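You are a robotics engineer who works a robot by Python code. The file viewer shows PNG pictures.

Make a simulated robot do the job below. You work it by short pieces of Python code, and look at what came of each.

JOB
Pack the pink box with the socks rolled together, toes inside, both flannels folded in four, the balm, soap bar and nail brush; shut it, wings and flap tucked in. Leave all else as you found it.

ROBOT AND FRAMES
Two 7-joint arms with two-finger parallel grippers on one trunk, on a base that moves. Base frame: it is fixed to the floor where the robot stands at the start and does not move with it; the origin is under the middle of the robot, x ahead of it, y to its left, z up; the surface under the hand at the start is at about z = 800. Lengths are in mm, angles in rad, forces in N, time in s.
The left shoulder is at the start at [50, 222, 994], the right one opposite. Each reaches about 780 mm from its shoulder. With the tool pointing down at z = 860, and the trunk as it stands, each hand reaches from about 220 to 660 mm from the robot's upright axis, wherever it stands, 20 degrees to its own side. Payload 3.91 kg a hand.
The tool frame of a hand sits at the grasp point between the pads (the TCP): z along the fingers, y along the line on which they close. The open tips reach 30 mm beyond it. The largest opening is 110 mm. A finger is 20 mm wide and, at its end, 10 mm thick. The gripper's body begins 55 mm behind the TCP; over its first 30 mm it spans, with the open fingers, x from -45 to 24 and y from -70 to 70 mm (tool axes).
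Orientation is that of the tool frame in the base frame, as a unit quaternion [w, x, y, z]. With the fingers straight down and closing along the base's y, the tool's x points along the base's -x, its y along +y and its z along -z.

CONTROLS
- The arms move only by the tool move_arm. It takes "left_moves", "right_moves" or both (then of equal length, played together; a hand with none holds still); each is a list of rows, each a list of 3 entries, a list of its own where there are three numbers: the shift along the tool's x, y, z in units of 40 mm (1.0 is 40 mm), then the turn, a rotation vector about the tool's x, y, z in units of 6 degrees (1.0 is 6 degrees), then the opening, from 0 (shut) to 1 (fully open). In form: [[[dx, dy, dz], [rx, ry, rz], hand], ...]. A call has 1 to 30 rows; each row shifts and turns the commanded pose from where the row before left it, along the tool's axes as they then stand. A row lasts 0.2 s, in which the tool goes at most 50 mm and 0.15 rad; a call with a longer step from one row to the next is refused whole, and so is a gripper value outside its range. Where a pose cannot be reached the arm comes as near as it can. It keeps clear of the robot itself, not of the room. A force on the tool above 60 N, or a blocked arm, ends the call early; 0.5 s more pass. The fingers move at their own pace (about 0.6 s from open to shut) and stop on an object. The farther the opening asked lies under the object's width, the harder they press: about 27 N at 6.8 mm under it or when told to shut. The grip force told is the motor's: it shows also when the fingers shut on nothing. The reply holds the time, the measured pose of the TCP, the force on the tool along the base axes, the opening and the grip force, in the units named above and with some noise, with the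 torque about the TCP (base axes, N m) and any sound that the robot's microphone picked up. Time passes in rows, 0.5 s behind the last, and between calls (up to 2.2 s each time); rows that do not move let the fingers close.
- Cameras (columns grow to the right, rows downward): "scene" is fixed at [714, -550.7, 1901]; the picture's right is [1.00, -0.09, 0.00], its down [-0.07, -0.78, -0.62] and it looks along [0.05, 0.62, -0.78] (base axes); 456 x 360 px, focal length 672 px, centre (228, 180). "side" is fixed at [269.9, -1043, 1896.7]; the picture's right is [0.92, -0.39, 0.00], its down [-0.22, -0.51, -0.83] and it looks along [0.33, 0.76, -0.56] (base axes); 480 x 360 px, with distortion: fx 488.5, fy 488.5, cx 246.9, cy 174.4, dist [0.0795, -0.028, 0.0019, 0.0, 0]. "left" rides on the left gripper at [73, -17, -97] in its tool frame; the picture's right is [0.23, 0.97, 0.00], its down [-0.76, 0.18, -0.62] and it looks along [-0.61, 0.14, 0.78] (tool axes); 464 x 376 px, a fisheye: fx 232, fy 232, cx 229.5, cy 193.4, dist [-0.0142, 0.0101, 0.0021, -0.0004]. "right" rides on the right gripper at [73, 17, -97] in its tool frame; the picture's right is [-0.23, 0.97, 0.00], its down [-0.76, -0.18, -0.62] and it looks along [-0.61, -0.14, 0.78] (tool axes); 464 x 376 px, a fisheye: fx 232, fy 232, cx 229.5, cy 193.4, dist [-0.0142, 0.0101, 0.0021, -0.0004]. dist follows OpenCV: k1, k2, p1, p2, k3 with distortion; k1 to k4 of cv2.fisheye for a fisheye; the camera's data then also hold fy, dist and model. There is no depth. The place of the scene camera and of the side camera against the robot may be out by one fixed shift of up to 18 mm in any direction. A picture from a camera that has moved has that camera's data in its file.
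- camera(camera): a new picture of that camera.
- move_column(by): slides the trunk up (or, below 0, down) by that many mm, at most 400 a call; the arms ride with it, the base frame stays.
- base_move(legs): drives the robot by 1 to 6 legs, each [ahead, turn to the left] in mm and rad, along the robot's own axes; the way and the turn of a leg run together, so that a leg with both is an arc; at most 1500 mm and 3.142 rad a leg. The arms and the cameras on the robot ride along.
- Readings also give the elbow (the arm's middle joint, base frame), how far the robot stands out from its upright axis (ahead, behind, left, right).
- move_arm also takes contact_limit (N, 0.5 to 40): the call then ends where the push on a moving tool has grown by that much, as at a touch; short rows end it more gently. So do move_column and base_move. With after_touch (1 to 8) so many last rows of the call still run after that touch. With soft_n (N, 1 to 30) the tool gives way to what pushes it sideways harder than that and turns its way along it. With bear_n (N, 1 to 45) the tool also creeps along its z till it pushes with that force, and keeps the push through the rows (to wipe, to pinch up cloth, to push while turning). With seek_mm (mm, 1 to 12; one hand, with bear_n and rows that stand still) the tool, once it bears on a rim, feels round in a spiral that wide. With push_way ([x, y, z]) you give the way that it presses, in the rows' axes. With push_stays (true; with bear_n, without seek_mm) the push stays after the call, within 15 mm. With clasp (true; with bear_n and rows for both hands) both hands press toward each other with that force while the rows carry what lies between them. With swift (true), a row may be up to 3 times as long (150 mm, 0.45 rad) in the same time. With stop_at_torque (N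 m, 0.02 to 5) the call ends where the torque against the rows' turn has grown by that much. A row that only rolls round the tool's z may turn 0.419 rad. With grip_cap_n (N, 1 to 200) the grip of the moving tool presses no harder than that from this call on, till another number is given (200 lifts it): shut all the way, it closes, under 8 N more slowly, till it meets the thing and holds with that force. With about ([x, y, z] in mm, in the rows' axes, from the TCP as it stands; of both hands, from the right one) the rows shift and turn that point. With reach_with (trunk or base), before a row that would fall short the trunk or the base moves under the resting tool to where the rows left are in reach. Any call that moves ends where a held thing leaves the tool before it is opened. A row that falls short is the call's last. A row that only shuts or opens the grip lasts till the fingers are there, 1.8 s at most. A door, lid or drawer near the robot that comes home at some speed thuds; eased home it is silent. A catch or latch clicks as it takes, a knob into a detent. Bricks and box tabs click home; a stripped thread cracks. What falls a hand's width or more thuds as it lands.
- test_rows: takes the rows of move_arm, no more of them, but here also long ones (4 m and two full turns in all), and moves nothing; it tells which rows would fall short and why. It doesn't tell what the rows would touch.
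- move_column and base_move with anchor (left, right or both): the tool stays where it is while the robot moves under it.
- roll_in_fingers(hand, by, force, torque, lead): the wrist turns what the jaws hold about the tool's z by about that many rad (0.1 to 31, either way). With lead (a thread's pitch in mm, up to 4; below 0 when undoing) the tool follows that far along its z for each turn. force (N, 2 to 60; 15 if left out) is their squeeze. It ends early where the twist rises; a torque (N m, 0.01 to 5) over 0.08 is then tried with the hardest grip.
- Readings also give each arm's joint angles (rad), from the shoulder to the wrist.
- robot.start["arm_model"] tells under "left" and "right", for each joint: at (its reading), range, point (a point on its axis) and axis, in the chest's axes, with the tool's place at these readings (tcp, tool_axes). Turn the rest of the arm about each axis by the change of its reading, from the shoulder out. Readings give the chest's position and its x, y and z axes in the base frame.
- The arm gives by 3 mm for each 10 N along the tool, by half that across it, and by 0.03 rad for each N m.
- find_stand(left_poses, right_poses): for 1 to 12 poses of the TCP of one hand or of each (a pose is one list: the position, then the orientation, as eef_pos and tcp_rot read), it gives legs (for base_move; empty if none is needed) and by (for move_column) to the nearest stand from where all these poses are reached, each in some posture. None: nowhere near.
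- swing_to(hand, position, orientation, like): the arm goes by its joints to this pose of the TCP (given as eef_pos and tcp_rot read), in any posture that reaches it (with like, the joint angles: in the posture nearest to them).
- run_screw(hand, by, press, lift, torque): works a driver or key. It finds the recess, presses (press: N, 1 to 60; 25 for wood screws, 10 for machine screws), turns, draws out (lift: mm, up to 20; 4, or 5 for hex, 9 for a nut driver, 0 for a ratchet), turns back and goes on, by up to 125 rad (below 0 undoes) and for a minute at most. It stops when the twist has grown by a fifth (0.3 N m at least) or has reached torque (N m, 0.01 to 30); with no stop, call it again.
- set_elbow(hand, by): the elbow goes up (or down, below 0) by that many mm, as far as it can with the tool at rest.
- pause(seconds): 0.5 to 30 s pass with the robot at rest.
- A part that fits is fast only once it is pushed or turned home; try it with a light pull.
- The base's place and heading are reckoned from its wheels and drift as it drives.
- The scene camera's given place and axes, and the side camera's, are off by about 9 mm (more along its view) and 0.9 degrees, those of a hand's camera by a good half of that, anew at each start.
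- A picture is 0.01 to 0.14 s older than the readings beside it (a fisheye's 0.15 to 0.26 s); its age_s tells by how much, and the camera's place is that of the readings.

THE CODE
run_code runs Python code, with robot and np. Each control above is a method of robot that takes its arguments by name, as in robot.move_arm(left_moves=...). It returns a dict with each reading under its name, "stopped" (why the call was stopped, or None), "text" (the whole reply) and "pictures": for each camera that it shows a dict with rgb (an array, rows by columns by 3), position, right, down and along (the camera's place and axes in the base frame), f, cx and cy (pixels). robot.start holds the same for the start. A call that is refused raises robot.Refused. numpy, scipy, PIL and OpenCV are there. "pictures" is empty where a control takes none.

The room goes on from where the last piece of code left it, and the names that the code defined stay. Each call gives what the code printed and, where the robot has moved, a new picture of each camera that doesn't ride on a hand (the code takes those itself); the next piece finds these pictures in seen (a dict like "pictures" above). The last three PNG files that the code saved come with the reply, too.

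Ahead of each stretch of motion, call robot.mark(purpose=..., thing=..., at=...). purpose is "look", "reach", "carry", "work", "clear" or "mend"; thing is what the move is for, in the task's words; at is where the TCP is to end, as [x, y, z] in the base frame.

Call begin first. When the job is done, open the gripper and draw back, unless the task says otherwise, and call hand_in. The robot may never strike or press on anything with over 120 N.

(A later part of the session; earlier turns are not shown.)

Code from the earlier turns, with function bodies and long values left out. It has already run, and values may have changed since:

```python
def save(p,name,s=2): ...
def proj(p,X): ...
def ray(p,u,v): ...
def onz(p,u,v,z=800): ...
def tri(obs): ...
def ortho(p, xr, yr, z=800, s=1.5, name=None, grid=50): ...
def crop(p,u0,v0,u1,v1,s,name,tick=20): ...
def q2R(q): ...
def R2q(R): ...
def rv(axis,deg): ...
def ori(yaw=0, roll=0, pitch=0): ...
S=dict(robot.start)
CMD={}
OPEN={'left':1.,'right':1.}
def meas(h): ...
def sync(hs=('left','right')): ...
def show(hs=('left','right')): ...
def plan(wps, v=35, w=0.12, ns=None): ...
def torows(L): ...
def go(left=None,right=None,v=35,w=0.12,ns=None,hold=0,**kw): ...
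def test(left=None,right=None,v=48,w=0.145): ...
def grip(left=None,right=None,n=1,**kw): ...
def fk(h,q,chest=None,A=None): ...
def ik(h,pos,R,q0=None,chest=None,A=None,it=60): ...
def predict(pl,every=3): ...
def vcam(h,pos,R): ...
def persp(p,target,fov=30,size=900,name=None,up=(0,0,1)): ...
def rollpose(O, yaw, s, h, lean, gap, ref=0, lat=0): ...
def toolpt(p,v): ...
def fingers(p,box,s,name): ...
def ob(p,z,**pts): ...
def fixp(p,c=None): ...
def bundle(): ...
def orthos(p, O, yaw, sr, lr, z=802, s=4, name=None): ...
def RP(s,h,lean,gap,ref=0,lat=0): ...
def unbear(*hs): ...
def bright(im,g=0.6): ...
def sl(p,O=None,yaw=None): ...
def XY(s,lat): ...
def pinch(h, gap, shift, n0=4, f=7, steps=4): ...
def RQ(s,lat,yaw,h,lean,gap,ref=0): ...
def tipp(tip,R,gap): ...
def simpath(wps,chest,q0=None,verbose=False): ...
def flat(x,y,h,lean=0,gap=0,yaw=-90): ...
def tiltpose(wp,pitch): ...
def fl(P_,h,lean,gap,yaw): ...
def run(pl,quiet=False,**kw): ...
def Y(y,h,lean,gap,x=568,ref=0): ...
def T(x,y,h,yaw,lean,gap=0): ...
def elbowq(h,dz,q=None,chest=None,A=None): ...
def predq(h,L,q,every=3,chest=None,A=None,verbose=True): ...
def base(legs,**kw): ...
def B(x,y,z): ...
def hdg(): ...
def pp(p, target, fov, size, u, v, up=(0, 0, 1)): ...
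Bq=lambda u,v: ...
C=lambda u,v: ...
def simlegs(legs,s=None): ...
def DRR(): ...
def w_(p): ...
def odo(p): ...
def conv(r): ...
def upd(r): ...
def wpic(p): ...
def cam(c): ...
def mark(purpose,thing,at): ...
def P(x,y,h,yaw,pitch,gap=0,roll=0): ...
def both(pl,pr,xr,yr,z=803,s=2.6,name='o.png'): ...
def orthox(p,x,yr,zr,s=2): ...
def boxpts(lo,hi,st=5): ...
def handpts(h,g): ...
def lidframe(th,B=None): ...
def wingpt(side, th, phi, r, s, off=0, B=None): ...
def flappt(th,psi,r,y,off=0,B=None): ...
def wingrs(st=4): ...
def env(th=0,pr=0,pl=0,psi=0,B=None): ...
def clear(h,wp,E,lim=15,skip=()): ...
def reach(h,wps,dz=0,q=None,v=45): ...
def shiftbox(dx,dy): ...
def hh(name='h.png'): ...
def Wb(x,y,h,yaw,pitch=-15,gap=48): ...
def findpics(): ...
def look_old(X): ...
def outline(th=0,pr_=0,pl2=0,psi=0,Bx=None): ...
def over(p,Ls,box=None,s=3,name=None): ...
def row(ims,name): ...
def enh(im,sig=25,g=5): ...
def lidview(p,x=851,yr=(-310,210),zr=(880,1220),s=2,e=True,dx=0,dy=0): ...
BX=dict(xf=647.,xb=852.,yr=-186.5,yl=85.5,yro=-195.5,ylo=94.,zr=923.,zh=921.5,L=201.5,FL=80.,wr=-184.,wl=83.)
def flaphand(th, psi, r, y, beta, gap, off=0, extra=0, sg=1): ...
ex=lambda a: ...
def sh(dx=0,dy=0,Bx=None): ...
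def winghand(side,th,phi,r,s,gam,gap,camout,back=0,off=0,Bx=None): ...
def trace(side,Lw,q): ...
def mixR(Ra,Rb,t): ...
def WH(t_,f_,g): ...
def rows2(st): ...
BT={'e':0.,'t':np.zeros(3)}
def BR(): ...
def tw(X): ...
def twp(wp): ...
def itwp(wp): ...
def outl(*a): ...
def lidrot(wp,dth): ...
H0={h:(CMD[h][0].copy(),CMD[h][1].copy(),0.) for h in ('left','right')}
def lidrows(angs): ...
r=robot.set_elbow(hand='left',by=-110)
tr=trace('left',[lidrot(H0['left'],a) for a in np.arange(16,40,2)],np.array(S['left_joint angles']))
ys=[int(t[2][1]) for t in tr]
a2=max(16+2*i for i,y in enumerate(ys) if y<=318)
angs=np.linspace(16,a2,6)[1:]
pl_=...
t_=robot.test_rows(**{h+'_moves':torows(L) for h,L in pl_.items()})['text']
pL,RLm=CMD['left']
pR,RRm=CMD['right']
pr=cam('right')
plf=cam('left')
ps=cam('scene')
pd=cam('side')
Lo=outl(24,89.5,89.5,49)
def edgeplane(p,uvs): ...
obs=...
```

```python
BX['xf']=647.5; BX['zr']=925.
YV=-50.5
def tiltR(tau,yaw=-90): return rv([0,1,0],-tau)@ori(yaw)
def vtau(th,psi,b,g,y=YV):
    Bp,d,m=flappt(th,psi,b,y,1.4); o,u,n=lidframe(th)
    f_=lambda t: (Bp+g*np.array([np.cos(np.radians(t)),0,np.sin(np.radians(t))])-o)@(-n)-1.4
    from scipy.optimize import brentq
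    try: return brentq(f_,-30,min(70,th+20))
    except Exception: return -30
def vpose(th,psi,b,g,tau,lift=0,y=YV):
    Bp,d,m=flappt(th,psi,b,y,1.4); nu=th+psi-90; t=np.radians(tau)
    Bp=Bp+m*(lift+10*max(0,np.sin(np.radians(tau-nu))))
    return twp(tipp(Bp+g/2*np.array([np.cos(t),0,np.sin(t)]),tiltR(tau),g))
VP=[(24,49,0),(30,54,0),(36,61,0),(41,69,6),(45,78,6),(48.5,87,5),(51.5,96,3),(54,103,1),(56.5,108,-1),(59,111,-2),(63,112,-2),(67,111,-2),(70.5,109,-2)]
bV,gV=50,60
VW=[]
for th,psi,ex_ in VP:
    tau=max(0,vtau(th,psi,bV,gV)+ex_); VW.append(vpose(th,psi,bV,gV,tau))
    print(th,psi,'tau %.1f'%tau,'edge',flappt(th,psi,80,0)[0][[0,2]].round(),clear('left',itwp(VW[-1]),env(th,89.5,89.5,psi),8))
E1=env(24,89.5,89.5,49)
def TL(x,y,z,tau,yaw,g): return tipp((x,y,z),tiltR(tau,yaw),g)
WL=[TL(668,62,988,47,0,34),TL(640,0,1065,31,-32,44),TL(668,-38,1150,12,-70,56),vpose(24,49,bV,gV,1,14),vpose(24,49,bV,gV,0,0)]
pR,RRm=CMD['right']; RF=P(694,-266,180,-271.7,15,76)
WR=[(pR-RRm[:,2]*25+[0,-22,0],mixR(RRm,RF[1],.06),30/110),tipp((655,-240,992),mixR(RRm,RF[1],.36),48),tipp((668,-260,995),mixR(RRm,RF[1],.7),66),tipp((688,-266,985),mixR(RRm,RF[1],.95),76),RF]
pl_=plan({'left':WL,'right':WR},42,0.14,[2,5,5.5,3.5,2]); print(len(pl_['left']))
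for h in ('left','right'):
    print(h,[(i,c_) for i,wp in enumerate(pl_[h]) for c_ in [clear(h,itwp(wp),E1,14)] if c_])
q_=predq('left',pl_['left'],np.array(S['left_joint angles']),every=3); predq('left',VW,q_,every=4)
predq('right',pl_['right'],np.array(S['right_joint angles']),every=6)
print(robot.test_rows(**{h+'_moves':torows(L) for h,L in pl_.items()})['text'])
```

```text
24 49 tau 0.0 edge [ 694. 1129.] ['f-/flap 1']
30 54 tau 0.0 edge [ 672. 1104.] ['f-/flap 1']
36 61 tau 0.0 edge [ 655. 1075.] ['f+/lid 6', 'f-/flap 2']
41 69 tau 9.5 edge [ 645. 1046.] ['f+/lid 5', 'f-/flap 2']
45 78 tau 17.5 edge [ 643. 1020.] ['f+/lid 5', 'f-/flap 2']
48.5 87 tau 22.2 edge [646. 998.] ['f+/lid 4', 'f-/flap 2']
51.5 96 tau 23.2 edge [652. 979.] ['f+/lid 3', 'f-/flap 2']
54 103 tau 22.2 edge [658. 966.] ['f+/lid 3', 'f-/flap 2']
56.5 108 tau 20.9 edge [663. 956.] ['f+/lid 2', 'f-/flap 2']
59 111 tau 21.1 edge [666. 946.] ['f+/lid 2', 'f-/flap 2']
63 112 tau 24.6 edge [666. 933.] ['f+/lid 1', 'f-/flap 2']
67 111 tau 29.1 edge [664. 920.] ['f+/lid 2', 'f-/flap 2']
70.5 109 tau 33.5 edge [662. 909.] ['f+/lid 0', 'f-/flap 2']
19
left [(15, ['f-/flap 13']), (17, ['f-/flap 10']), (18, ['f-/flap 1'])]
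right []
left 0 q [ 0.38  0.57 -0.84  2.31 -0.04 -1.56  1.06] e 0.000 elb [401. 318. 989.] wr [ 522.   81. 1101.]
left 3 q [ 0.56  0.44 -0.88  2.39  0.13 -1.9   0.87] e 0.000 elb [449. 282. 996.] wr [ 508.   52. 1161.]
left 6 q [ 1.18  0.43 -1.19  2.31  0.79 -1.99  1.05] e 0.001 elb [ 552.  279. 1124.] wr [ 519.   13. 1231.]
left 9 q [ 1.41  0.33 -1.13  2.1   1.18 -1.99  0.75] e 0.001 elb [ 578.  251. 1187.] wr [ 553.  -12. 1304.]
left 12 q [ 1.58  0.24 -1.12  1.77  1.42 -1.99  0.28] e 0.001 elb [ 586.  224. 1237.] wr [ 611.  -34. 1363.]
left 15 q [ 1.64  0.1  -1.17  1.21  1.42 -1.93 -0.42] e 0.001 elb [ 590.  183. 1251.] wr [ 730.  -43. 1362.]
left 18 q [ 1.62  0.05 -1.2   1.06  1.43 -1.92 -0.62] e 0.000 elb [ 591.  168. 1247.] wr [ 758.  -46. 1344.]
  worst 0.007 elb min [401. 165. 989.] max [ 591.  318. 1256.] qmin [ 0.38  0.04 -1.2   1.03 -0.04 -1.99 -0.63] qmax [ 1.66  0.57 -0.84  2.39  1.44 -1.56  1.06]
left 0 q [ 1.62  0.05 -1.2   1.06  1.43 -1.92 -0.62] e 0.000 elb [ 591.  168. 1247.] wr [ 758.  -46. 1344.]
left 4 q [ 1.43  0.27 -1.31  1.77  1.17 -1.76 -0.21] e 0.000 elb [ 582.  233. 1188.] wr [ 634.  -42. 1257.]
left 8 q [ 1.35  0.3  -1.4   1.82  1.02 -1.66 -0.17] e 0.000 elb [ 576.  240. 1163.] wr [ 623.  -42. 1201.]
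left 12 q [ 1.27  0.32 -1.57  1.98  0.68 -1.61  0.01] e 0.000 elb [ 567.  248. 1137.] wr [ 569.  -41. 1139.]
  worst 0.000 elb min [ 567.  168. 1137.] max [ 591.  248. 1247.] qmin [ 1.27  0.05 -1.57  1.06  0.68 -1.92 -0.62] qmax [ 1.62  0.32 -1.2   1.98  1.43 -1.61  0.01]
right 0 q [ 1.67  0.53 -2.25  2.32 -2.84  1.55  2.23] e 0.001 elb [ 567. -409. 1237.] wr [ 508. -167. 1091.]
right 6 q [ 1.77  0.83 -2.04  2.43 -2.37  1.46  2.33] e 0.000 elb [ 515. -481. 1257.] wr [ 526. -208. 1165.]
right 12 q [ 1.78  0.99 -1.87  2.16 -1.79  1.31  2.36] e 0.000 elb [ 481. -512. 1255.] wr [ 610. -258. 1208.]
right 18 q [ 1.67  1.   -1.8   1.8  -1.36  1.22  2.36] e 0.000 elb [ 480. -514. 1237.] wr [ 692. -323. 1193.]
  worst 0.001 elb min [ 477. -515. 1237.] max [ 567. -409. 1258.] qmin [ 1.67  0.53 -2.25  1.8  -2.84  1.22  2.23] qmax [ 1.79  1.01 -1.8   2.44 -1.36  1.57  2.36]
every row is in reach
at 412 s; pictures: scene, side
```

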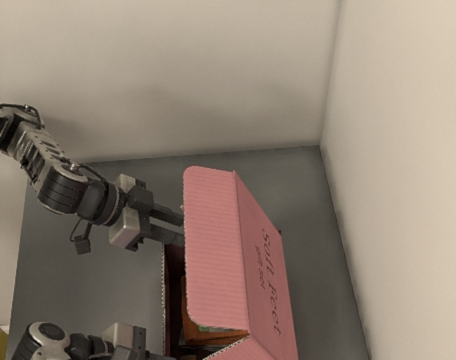

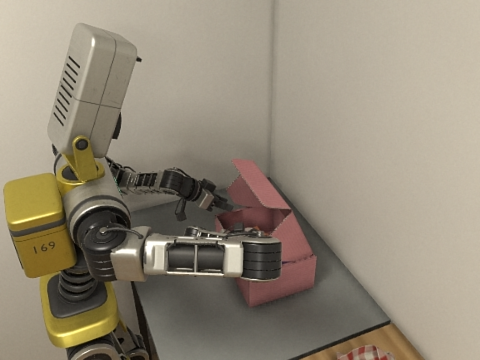

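```python
VP=[(24,49,0),(30,54,0),(36,61,0),(41,69,4),(45,78,3.5),(48.5,87,3),(51.5,96,2),(54,103,1),(56.5,108,0),(59,111,-1),(63,112,-2),(67,111,-2),(70.5,109,-2)]
VW=[vpose(th,psi,bV,gV,max(0,vtau(th,psi,bV,gV)+ex_)) for th,psi,ex_ in VP]
mark('reach','flap of the pink box',VW[0][0]); run(pl_)
if not S['stopped']:
    mark('work','flap and lid of the pink box',VW[4][0])
    go(left=VW[1:5],ns=[2,2,2,2],contact_limit=11)
pr=cam('right'); plf=cam('left'); ps=cam('scene'); pd=cam('side')
Lo=outl(45,89.5,89.5,78); row([over(plf,Lo,(0,0,464,300),2),over(pr,Lo,(0,0,464,300),2)],'h.png')
over(pd,Lo,(190,130,340,320),6,'d.png'); over(ps,Lo,(120,160,320,360),5,'s.png')
```

```text
left p [ 759.   -45.2 1155. ] err [0.83 0.94 0.67] 0.4deg F [-0.04, 1.6, 2.2] gap 60.8 gF 0.1 
   q [ 1.76  0.07 -1.44  1.04  1.66 -1.8  -0.62] elb [586.1, 175.1, 1280.0]
right p [ 693.  -272.7 1009.1] err [-0.77  1.06  0.12] 0.2deg F [0.54, 1.18, 0.0] gap 76.0 gF 0.1 
   q [ 1.61  1.01 -1.72  1.8  -1.39  1.26  2.36] elb [479.7, -514.5, 1226.0]
t 416.4 stopped None out [570.0, 290.0, 290.0, 530.0] chest [246.9, -54.9, 1222.8] {"left joints allow a turn about the tool's z of": [2.269, -3.665], "right joints allow a turn about the tool's z of": [0.698, -5.236], 'stops so far': 1}
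left p [ 692.4  -43.  1076.3] err [-0.36  1.2   1.64] 0.6deg F [-3.23, -0.68, 3.7] gap 61.2 gF 0.9 
   q [ 1.65  0.29 -1.54  1.72  1.41 -1.56 -0.18] elb [582.4, 239.3, 1247.0]
t 420.9 stopped None out [500.0, 290.0, 340.0, 530.0] chest [246.4, -54.8, 1222.8] {"left joints allow a turn about the tool's z of": [2.793, -3.316], 'stops so far': 1}
at 421 s; pictures: scene, side, h.png, d.png, s.png
```

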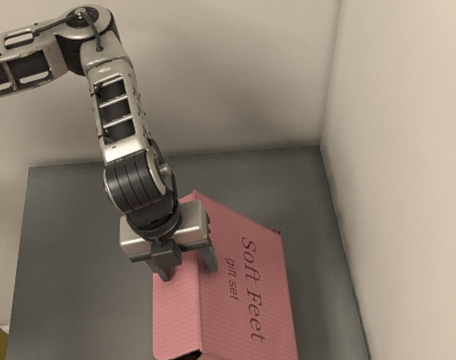

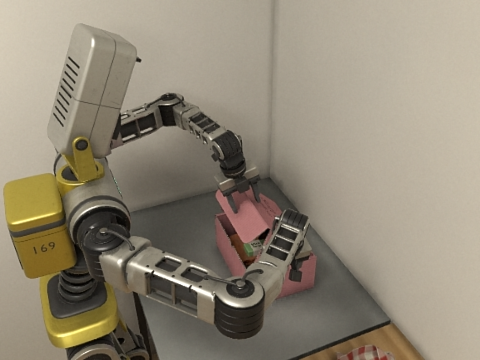

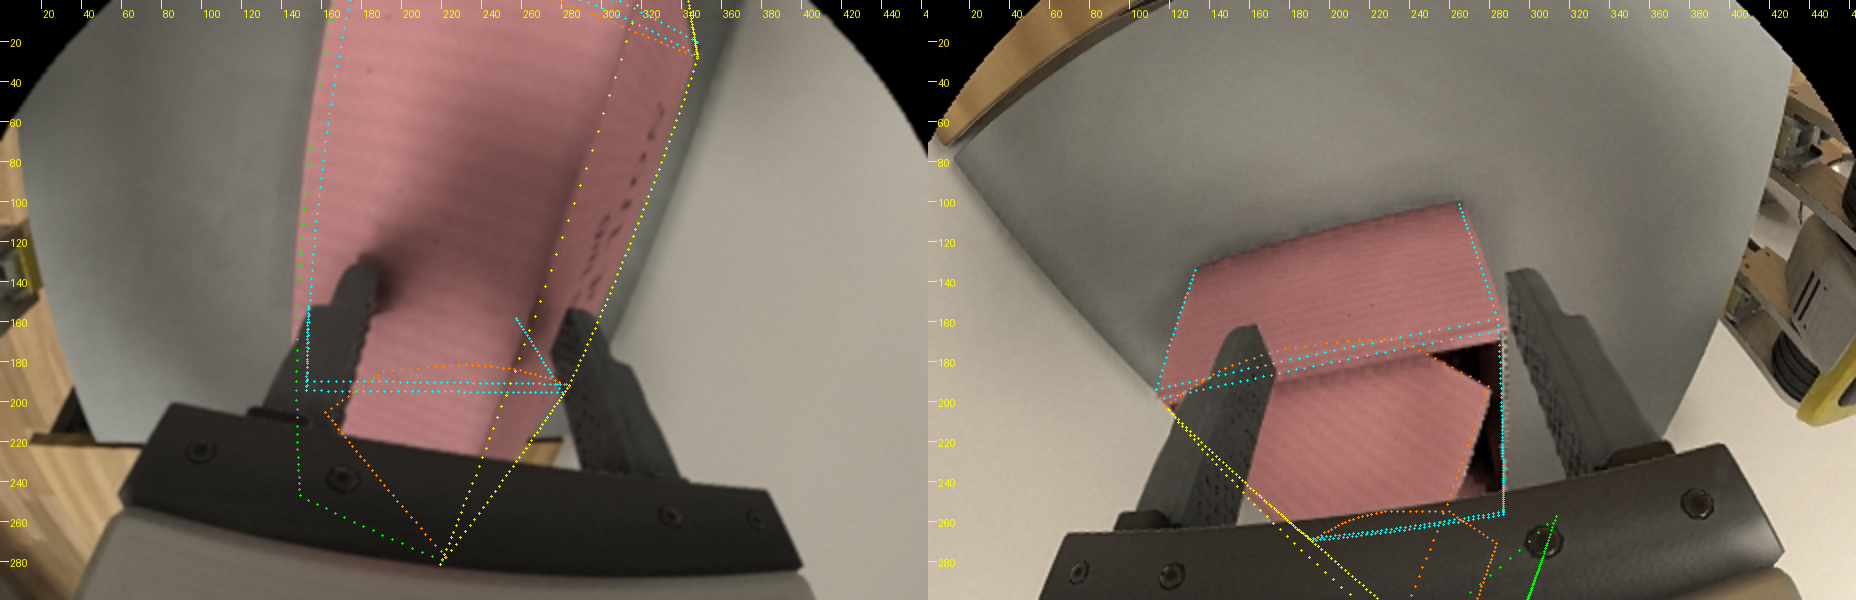

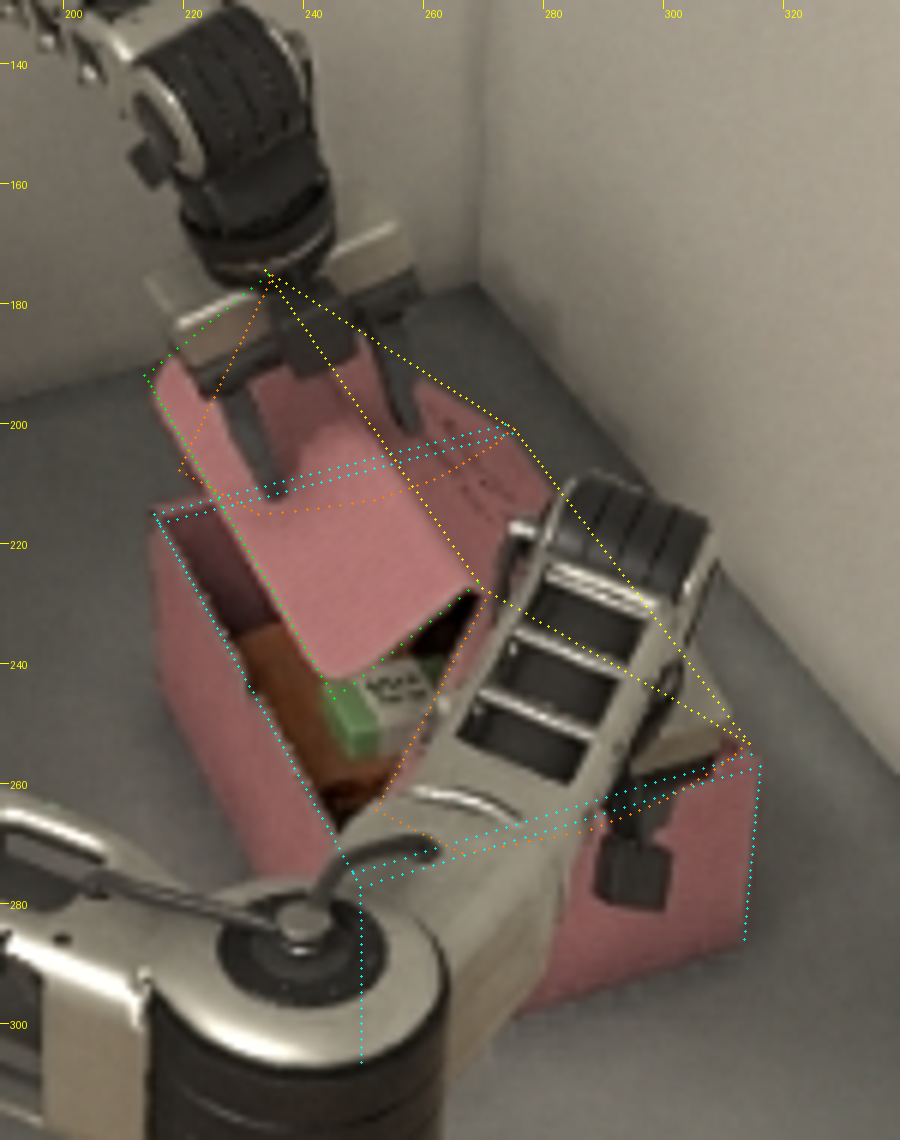

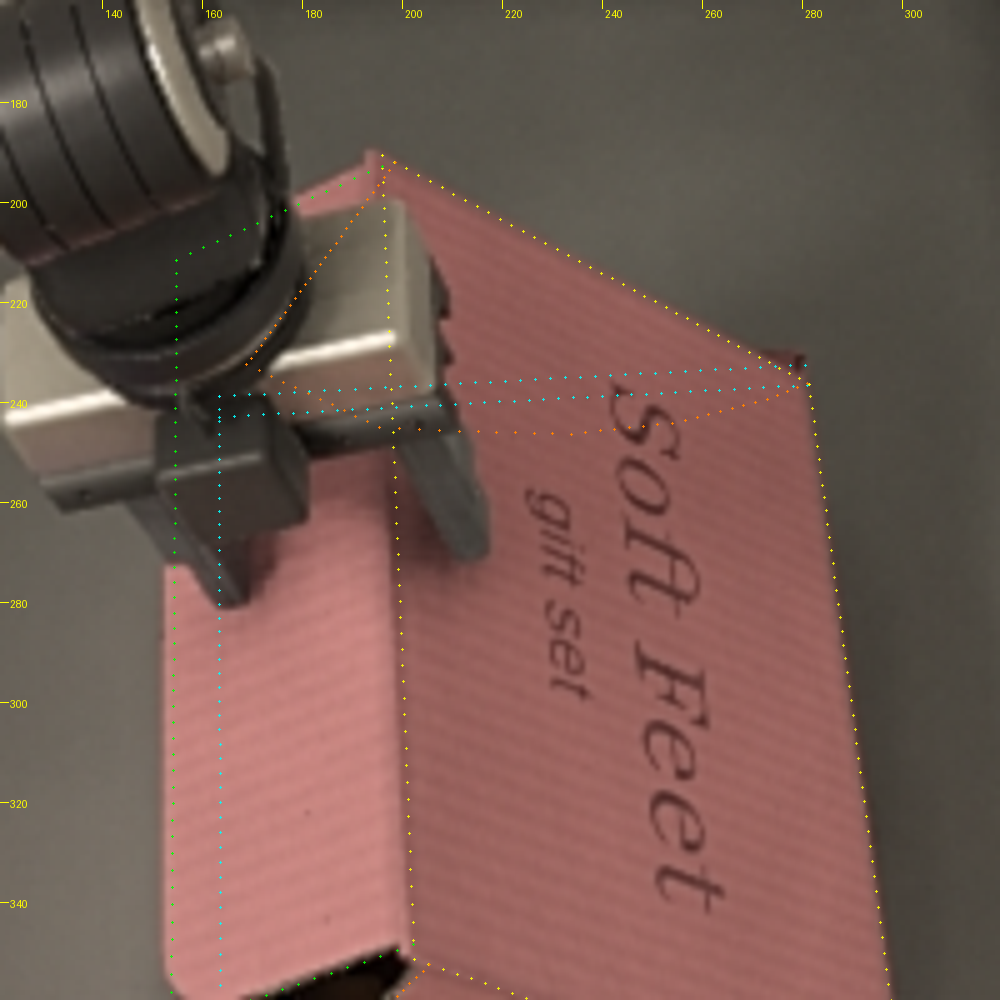

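```python
mark('work','flap of the pink box',VW[9][0])
go(left=VW[5:10],ns=[1.5,1.5,1.3,1.3,1.4])
pr=cam('right'); plf=cam('left'); ps=cam('scene'); pd=cam('side')
Lo=outl(59,89.5,89.5,109); row([over(plf,Lo,(80,0,380,250),3),over(pr,Lo,(80,60,380,310),3)],'h.png')
over(pd,Lo,(190,150,340,320),6,'d.png'); over(ps,Lo,(120,160,320,360),5,'s.png')
```

```text
left p [ 690.3  -43.1 1016.5] err [-0.16  1.03  1.14] 0.3deg F [-2.75, -1.4, 4.1] gap 61.6 gF 1.7 
   q [ 1.57  0.31 -1.67  1.83  1.16 -1.45 -0.05] elb [581.6, 243.3, 1222.0]
t 422.6 stopped None out [500.0, 290.0, 350.0, 530.0] chest [246.7, -55.0, 1225.3] {"left joints allow a turn about the tool's z of": [2.967, -3.491], 'stops so far': 1}
at 423 s; pictures: scene, side, h.png, d.png, s.png
```

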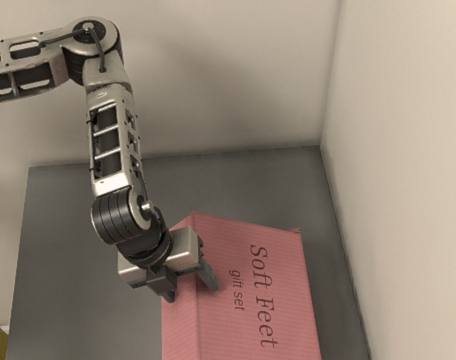

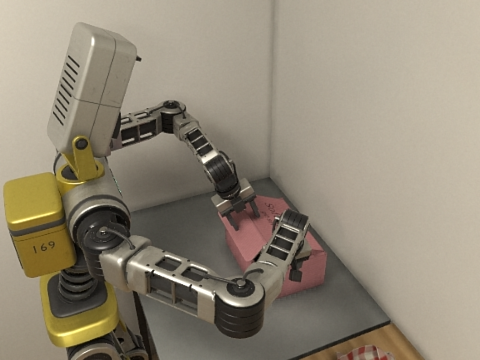

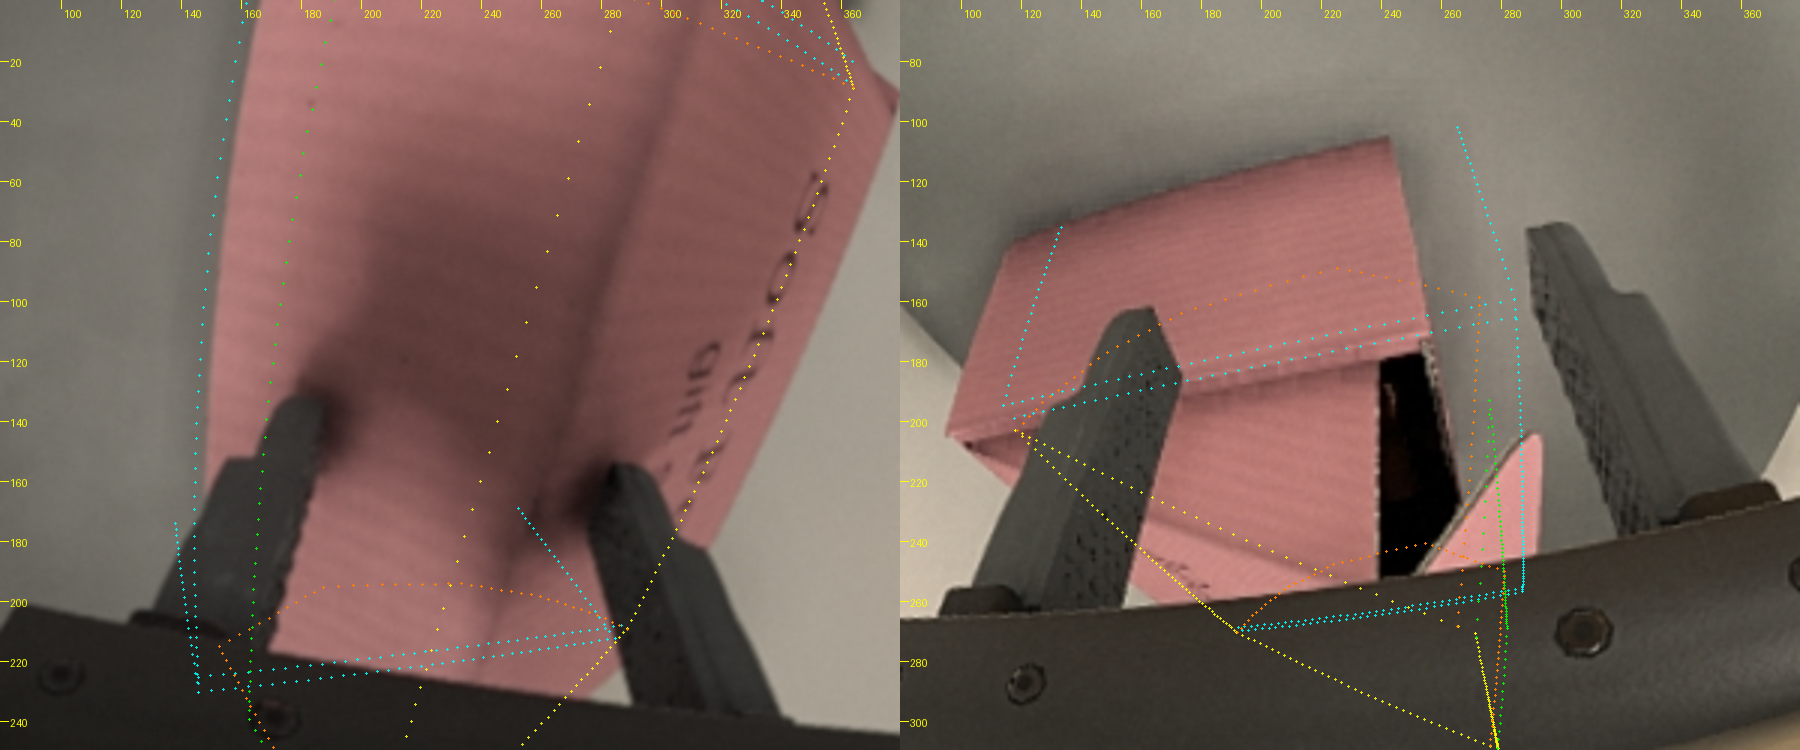

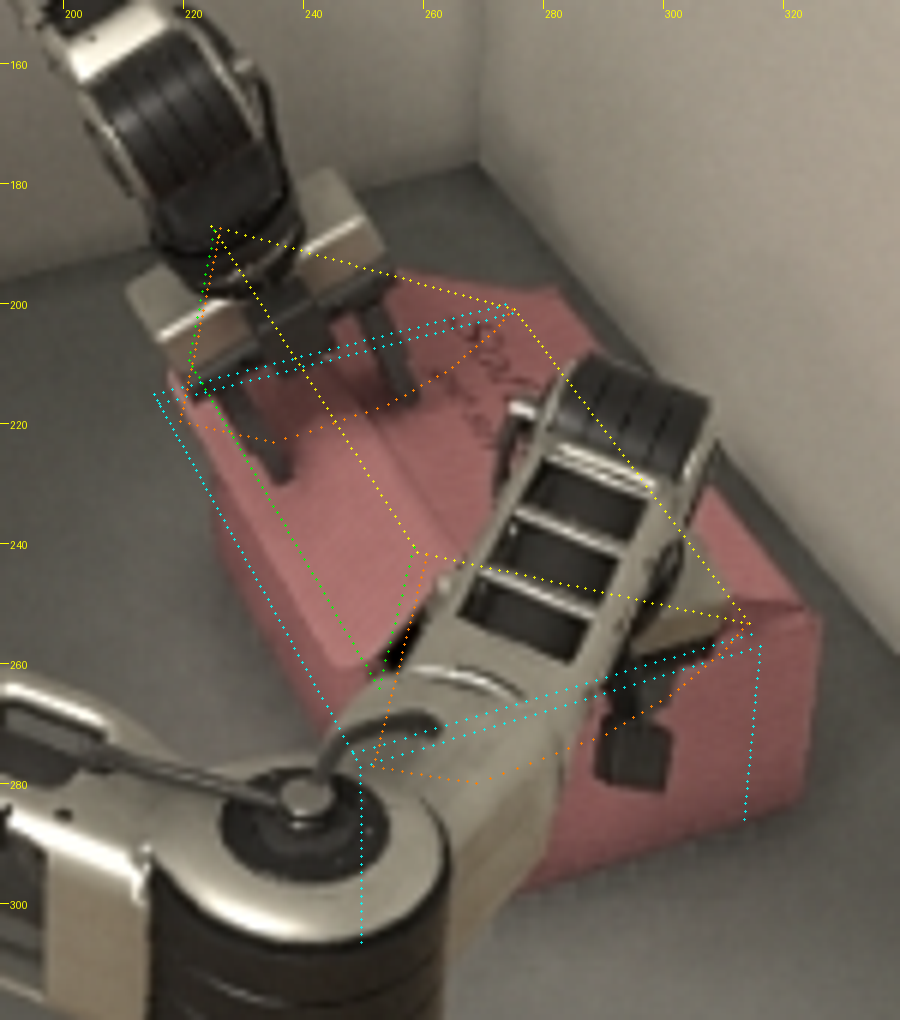

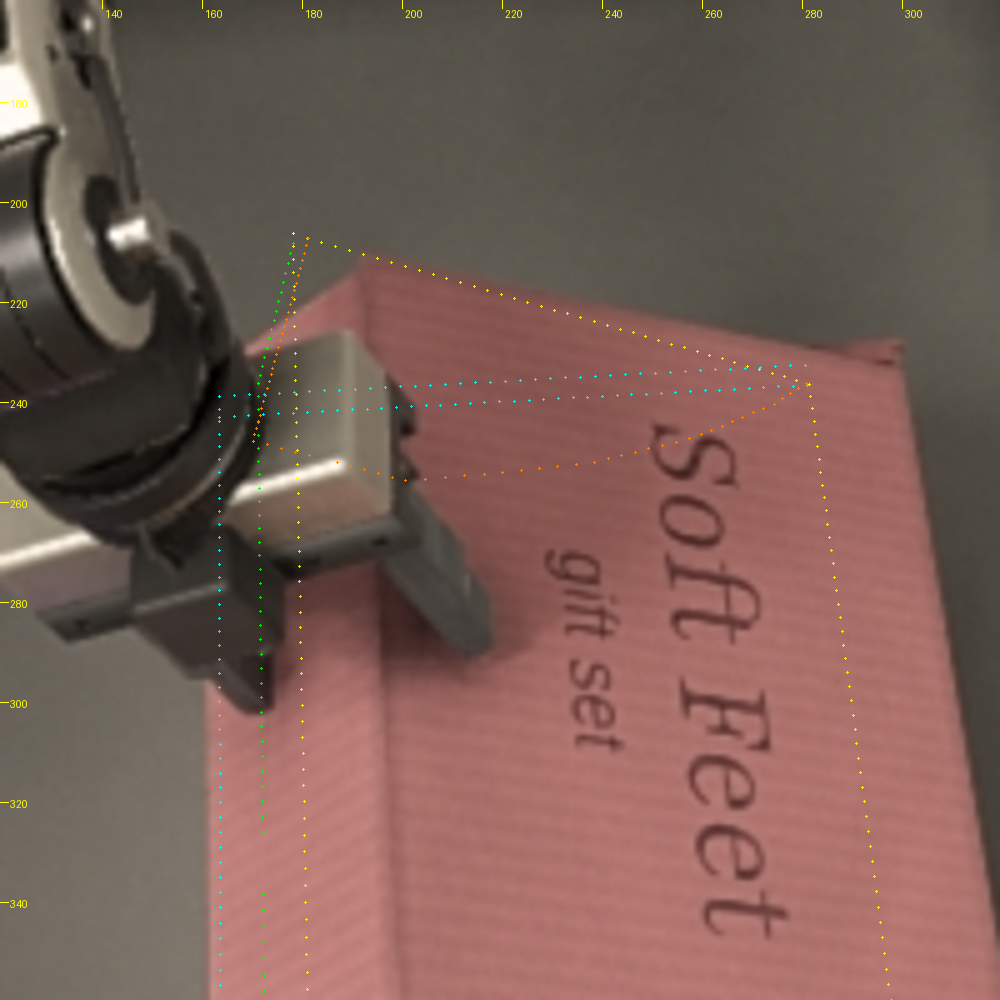

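```python
from scipy.optimize import least_squares
def fitbox(obs,x0,free=(0,1,2,3,4)):
    # x = dx, dy, yaw, theta, psi ; obs: (picture, fn(th,psi)->one point or two points of a line, u, v)
    def res(z):
        x=np.array(x0,float); x[list(free)]=z; BT['t']=np.array([x[0],x[1],0]); BT['e']=x[2]; out=[]
        for p,fn,u,v in obs:
            X=tw(np.array(fn(x[3],x[4]),float)); d=ray(p,u,v)
            if X.ndim==1:
                e_=np.cross(X-p['position'],d); out+=list(e_)
            else:
                n=np.cross(X[1]-X[0],d); n/=np.linalg.norm(n); out.append(n@(X[0]-p['position']))
        return np.array(out)
    s_=least_squares(res,np.array(x0,float)[list(free)]); r_=res(s_.x); x=np.array(x0,float); x[list(free)]=s_.x
    print(x.round(1),'res',r_.round(1)); return x
crease=lambda t,q:[flappt(t,q,0,-150,1)[0],flappt(t,q,0,50,1)[0]]
fedge=lambda t,q:[flappt(t,q,80,-150)[0],flappt(t,q,80,50)[0]]
FRb=lambda t,q:(BX['xf']-1.5,BX['yro'],800.5); BRb=lambda t,q:(BX['xb']+1.5,BX['yro'],800.5)
BLt=lambda t,q:(BX['xb']+1.5,BX['ylo']+2,925); FRt=lambda t,q:(BX['xf']-1,BX['yro'],925); BRt=lambda t,q:(BX['xb']+1.5,BX['yro'],925)
obs=[(pr,FRb,243,105.5),(pr,BRb,115.5,141),(pr,FRt,256,169),(pr,BRt,95,204),(pd,BRb,323.5,283),(ps,BLt,300,227.5),
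     (ps,crease,193,220),(ps,crease,199,350),(ps,fedge,160.5,300),(ps,fedge,161,355),(plf,fedge,166,3),(plf,fedge,149,140),(plf,crease,308,20),(plf,crease,243,200),(pr,fedge,293,210),(pr,fedge,292,240)]
x=fitbox(obs,[34,1.5,-1.7,62,80]); TH,PS=x[3],x[4]
Lo=outl(TH,89.5,89.5,PS); row([over(plf,Lo,(80,0,380,250),3),over(pr,Lo,(80,60,380,310),3)],'h.png')
over(pd,Lo,(190,150,340,320),6,'d.png'); over(ps,Lo,(120,160,320,360),5,'s.png')
p,R,_=itwp((*meas('left'),0)); g=S['left_finger_gap']; c0,d,m=flappt(TH,PS,0,0); o,u,n=lidframe(TH)
for sg,nm in ((-1,'front'),(1,'rear')):
    X=p+30*R[:,2]+sg*g/2*R[:,1]; print(nm,X.round(1),'flap r,off',round((X-c0)@d,1),round((X-c0)@m,1),'lid a,off',round(BX['L']-(X-o)@u,1),round(-(X-o)@n,1))
print('edge',flappt(TH,PS,80,0)[0])
```

```text
[32.5  0.7 -1.6 64.2 70.6] res [-0.5 -0.4 -0.3 -0.2 -1.  -0.8 -1.3  0.4  0.4  0.1  1.8  2.  -0.1  0.4  0.2  0.6 -0.5 -0.2 -0.   1.6 -0.9 -0.3  0.6  0.5  1.1 -2.1  0.   0.3]
front [636.3 -49.3 977.2] flap r,off 47.3 1.8 lid a,off -17.4 -44.0
rear [ 693.5  -49.4 1000.1] flap r,off -9.4 -22.3 lid a,off 24.1 1.5
edge [614.31   0.   952.9 ]
at 423 s; pictures: h.png, d.png, s.png
```

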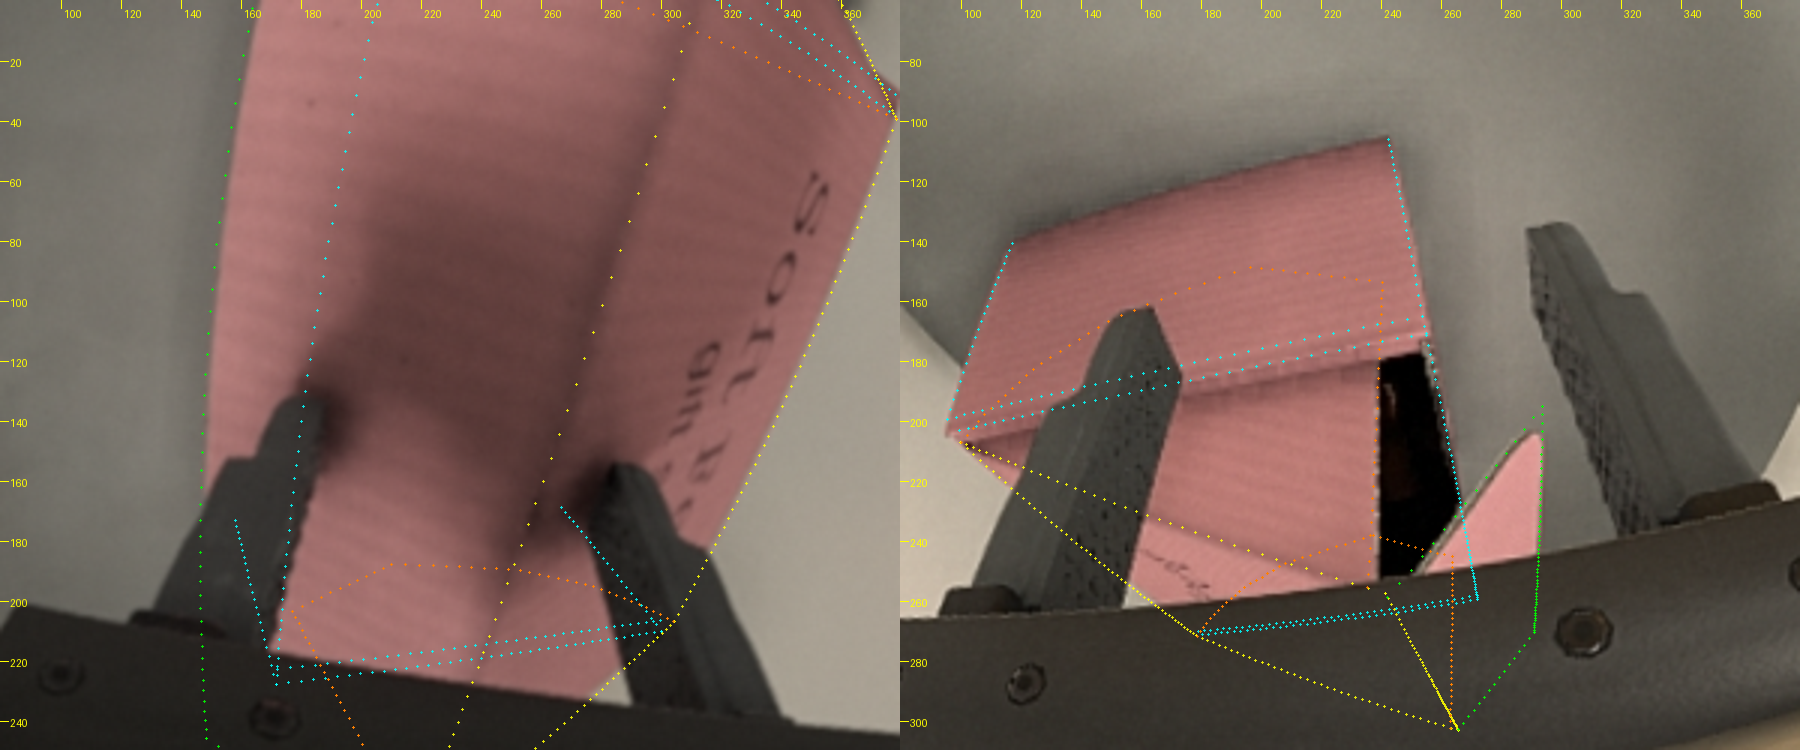

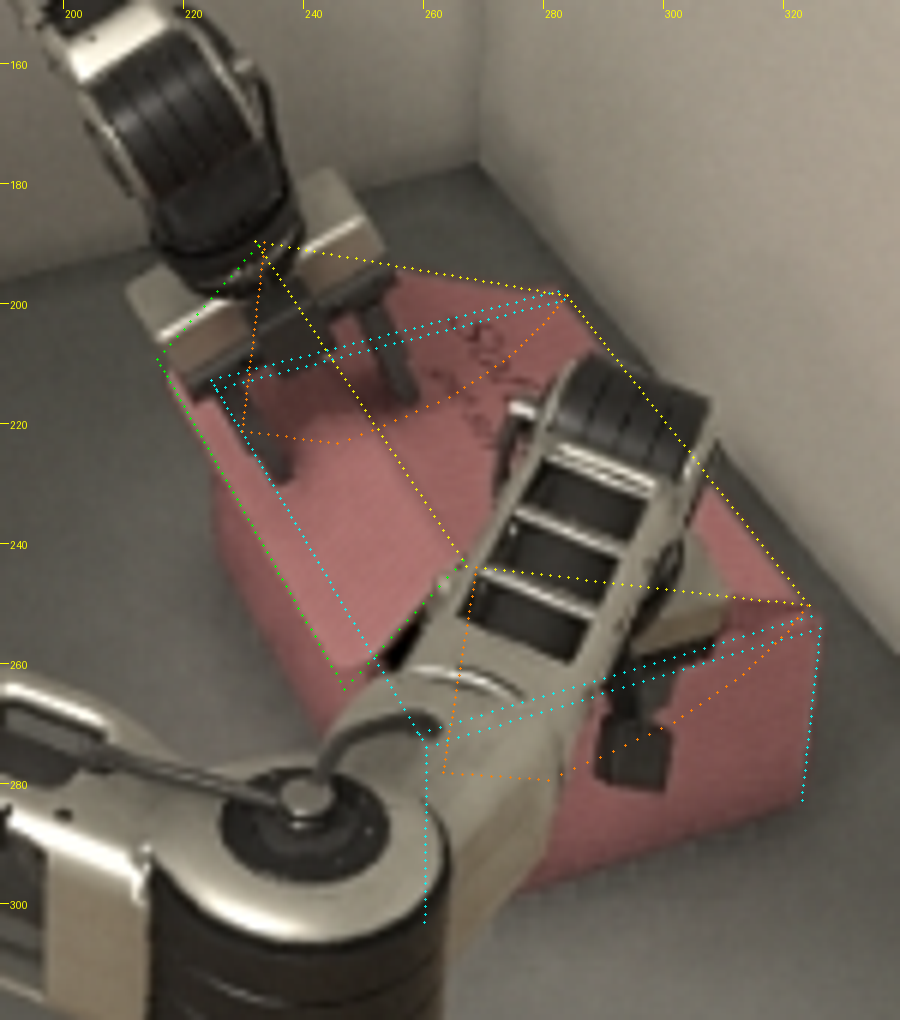

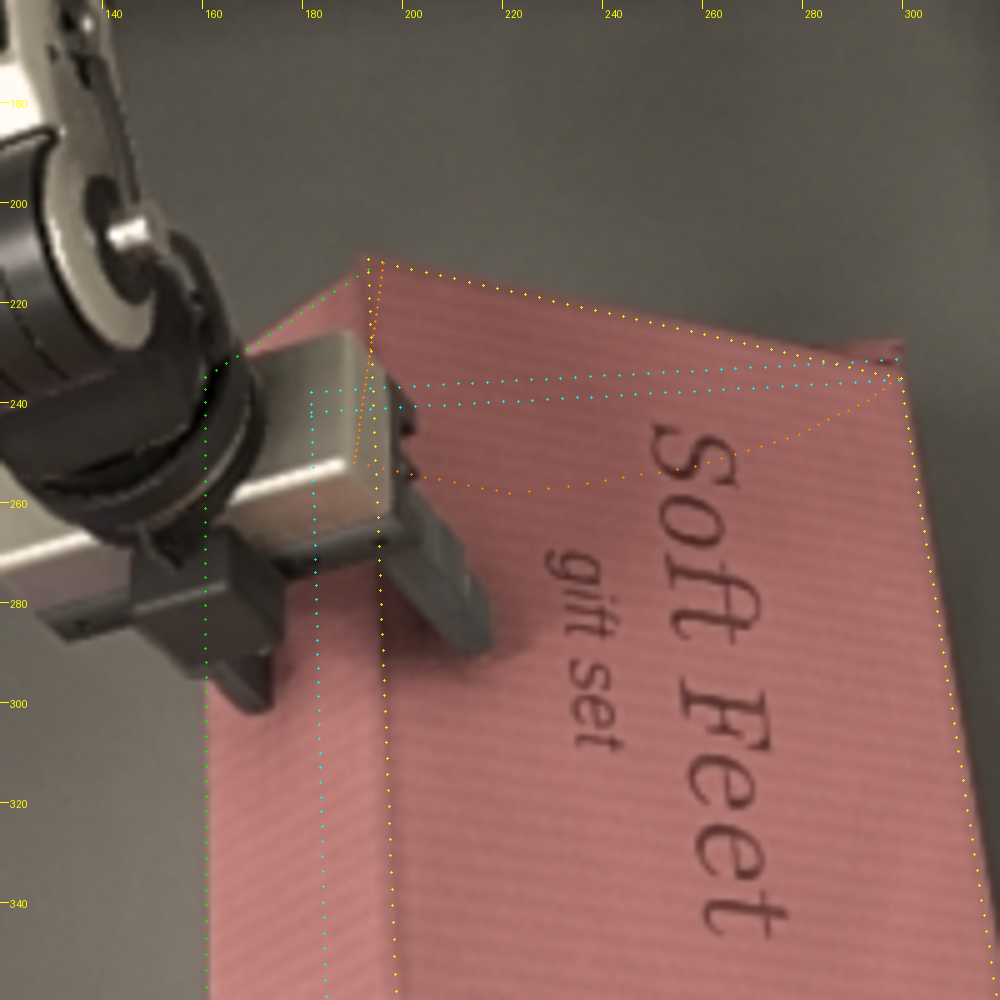

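```python
def vpose2(th,psi,a,b,liftA=0,liftB=0,dg=0,dx=0,y=-49.5):
    Bp,d,m=flappt(th,psi,b,y,1.6+liftB); o,u,n=lidframe(th); A=o+np.array([0,y,0])+u*(BX['L']-a)-n*(1.6+liftA)
    v=A-Bp; g=np.linalg.norm(v); tau=np.degrees(np.arctan2(v[2],v[0]))
    return twp(tipp((A+Bp)/2+[dx,0,0],tiltR(tau),g+dg)),tau,g
steps=[(64.2,70.6,31,47.5,1.5,0,0,0),(64.2,70.6,38,47.5,2,0,0,0),(64.2,70.6,45,47.5,1.5,0,0,0),(64.2,70.6,51,47.5,0.5,0,0,0),(64.2,70.6,51,47.5,-0.8,0,0,0)]
steps+=[(th,psi,51,47.5,-0.8,0,dg,dx) for th,psi,dg,dx in [(63.5,77,-.7,1),(62.5,83,-1.3,2),(61.7,89,-1.8,3),(61,94.5,-2.2,4),(60.5,100,-2.6,5),(60.3,105,-3,6),(60.3,110,-3.3,6.5)]]
SQ=[]
for s_ in steps:
    wp,tau,g=vpose2(*s_); SQ.append(wp); print(s_[:3],'tau %.1f gap %.1f'%(tau,wp[2]*110),wp[0].round(1),'edge',flappt(s_[0],s_[1],80,0)[0][[0,2]].round())
print(CMD['left'][0],meas('left')[0])
# keep the present steady error of the arm out of the plan
er=meas('left')[0]-CMD['left'][0]; er[2]*=0.5
L=[(CMD['left'][0],CMD['left'][1],OPEN['left'])]+[(p-er,R,o) for p,R,o in SQ]; L+=[L[-1]]
t_=robot.test_rows(left_moves=torows(L))['text']; print(t_)
if 'every' in t_:
    mark('mend','flap of the pink box',L[-1][0]); run({'left':L})
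    pr=cam('right'); plf=cam('left'); ps=cam('scene'); pd=cam('side')
    BT['t'][0]+=6.5
    Lo=outl(60.3,89.5,89.5,110); row([over(plf,Lo,(80,0,380,250),3),over(pr,Lo,(80,60,380,310),3)],'h.png')
    over(pd,Lo,(190,150,340,320),6,'d.png'); over(ps,Lo,(120,160,320,360),5,'s.png')
```

```text
(64.2, 70.6, 31) tau 18.7 gap 67.6 [ 695.2  -43.4 1016.1] edge [614. 953.]
(64.2, 70.6, 38) tau 15.1 gap 73.1 [ 700.3  -43.6 1015.3] edge [614. 953.]
(64.2, 70.6, 45) tau 11.5 gap 78.3 [ 705.2  -43.7 1014. ] edge [614. 953.]
(64.2, 70.6, 51) tau 8.4 gap 82.5 [ 709.2  -43.8 1012.6] edge [614. 953.]
(64.2, 70.6, 51) tau 7.6 gap 81.8 [ 709.4  -43.8 1012. ] edge [614. 953.]
(63.5, 77, 51) tau 10.0 gap 77.9 [ 711.8  -43.9 1012.1] edge [621. 950.]
(62.5, 83, 51) tau 11.8 gap 74.1 [ 714.9  -44.  1013.4] edge [628. 949.]
(61.7, 89, 51) tau 13.8 gap 70.2 [ 717.8  -44.1 1014.1] edge [636. 947.]
(61, 94.5, 51) tau 15.7 gap 66.5 [ 720.6  -44.1 1014.8] edge [643. 946.]
(60.5, 100, 51) tau 17.7 gap 62.6 [ 723.2  -44.2 1015. ] edge [650. 945.]
(60.3, 105, 51) tau 19.8 gap 59.0 [ 725.4  -44.3 1014.5] edge [657. 944.]
(60.3, 110, 51) tau 22.0 gap 55.3 [ 726.8  -44.3 1013.6] edge [664. 942.]
[ 690.46  -44.13 1015.36] [ 690.3  -43.1 1016.5]
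every row is in reach
left p [ 725.9  -44.6 1014.4] err [-1.06  0.74  1.39] 0.3deg F [-5.9, 0.12, 2.8] gap 56.0 gF 0.3 
   q [ 1.55  0.28 -1.66  1.68  1.16 -1.41 -0.16] elb [584.3, 235.2, 1218.0]
t 425.6 stopped None out [530.0, 290.0, 340.0, 530.0] chest [246.4, -54.9, 1225.3] {"left joints allow a turn about the tool's z of": [2.793, -4.189], 'stops so far': 1}
at 426 s; pictures: scene, side, h.png, d.png, s.png
```

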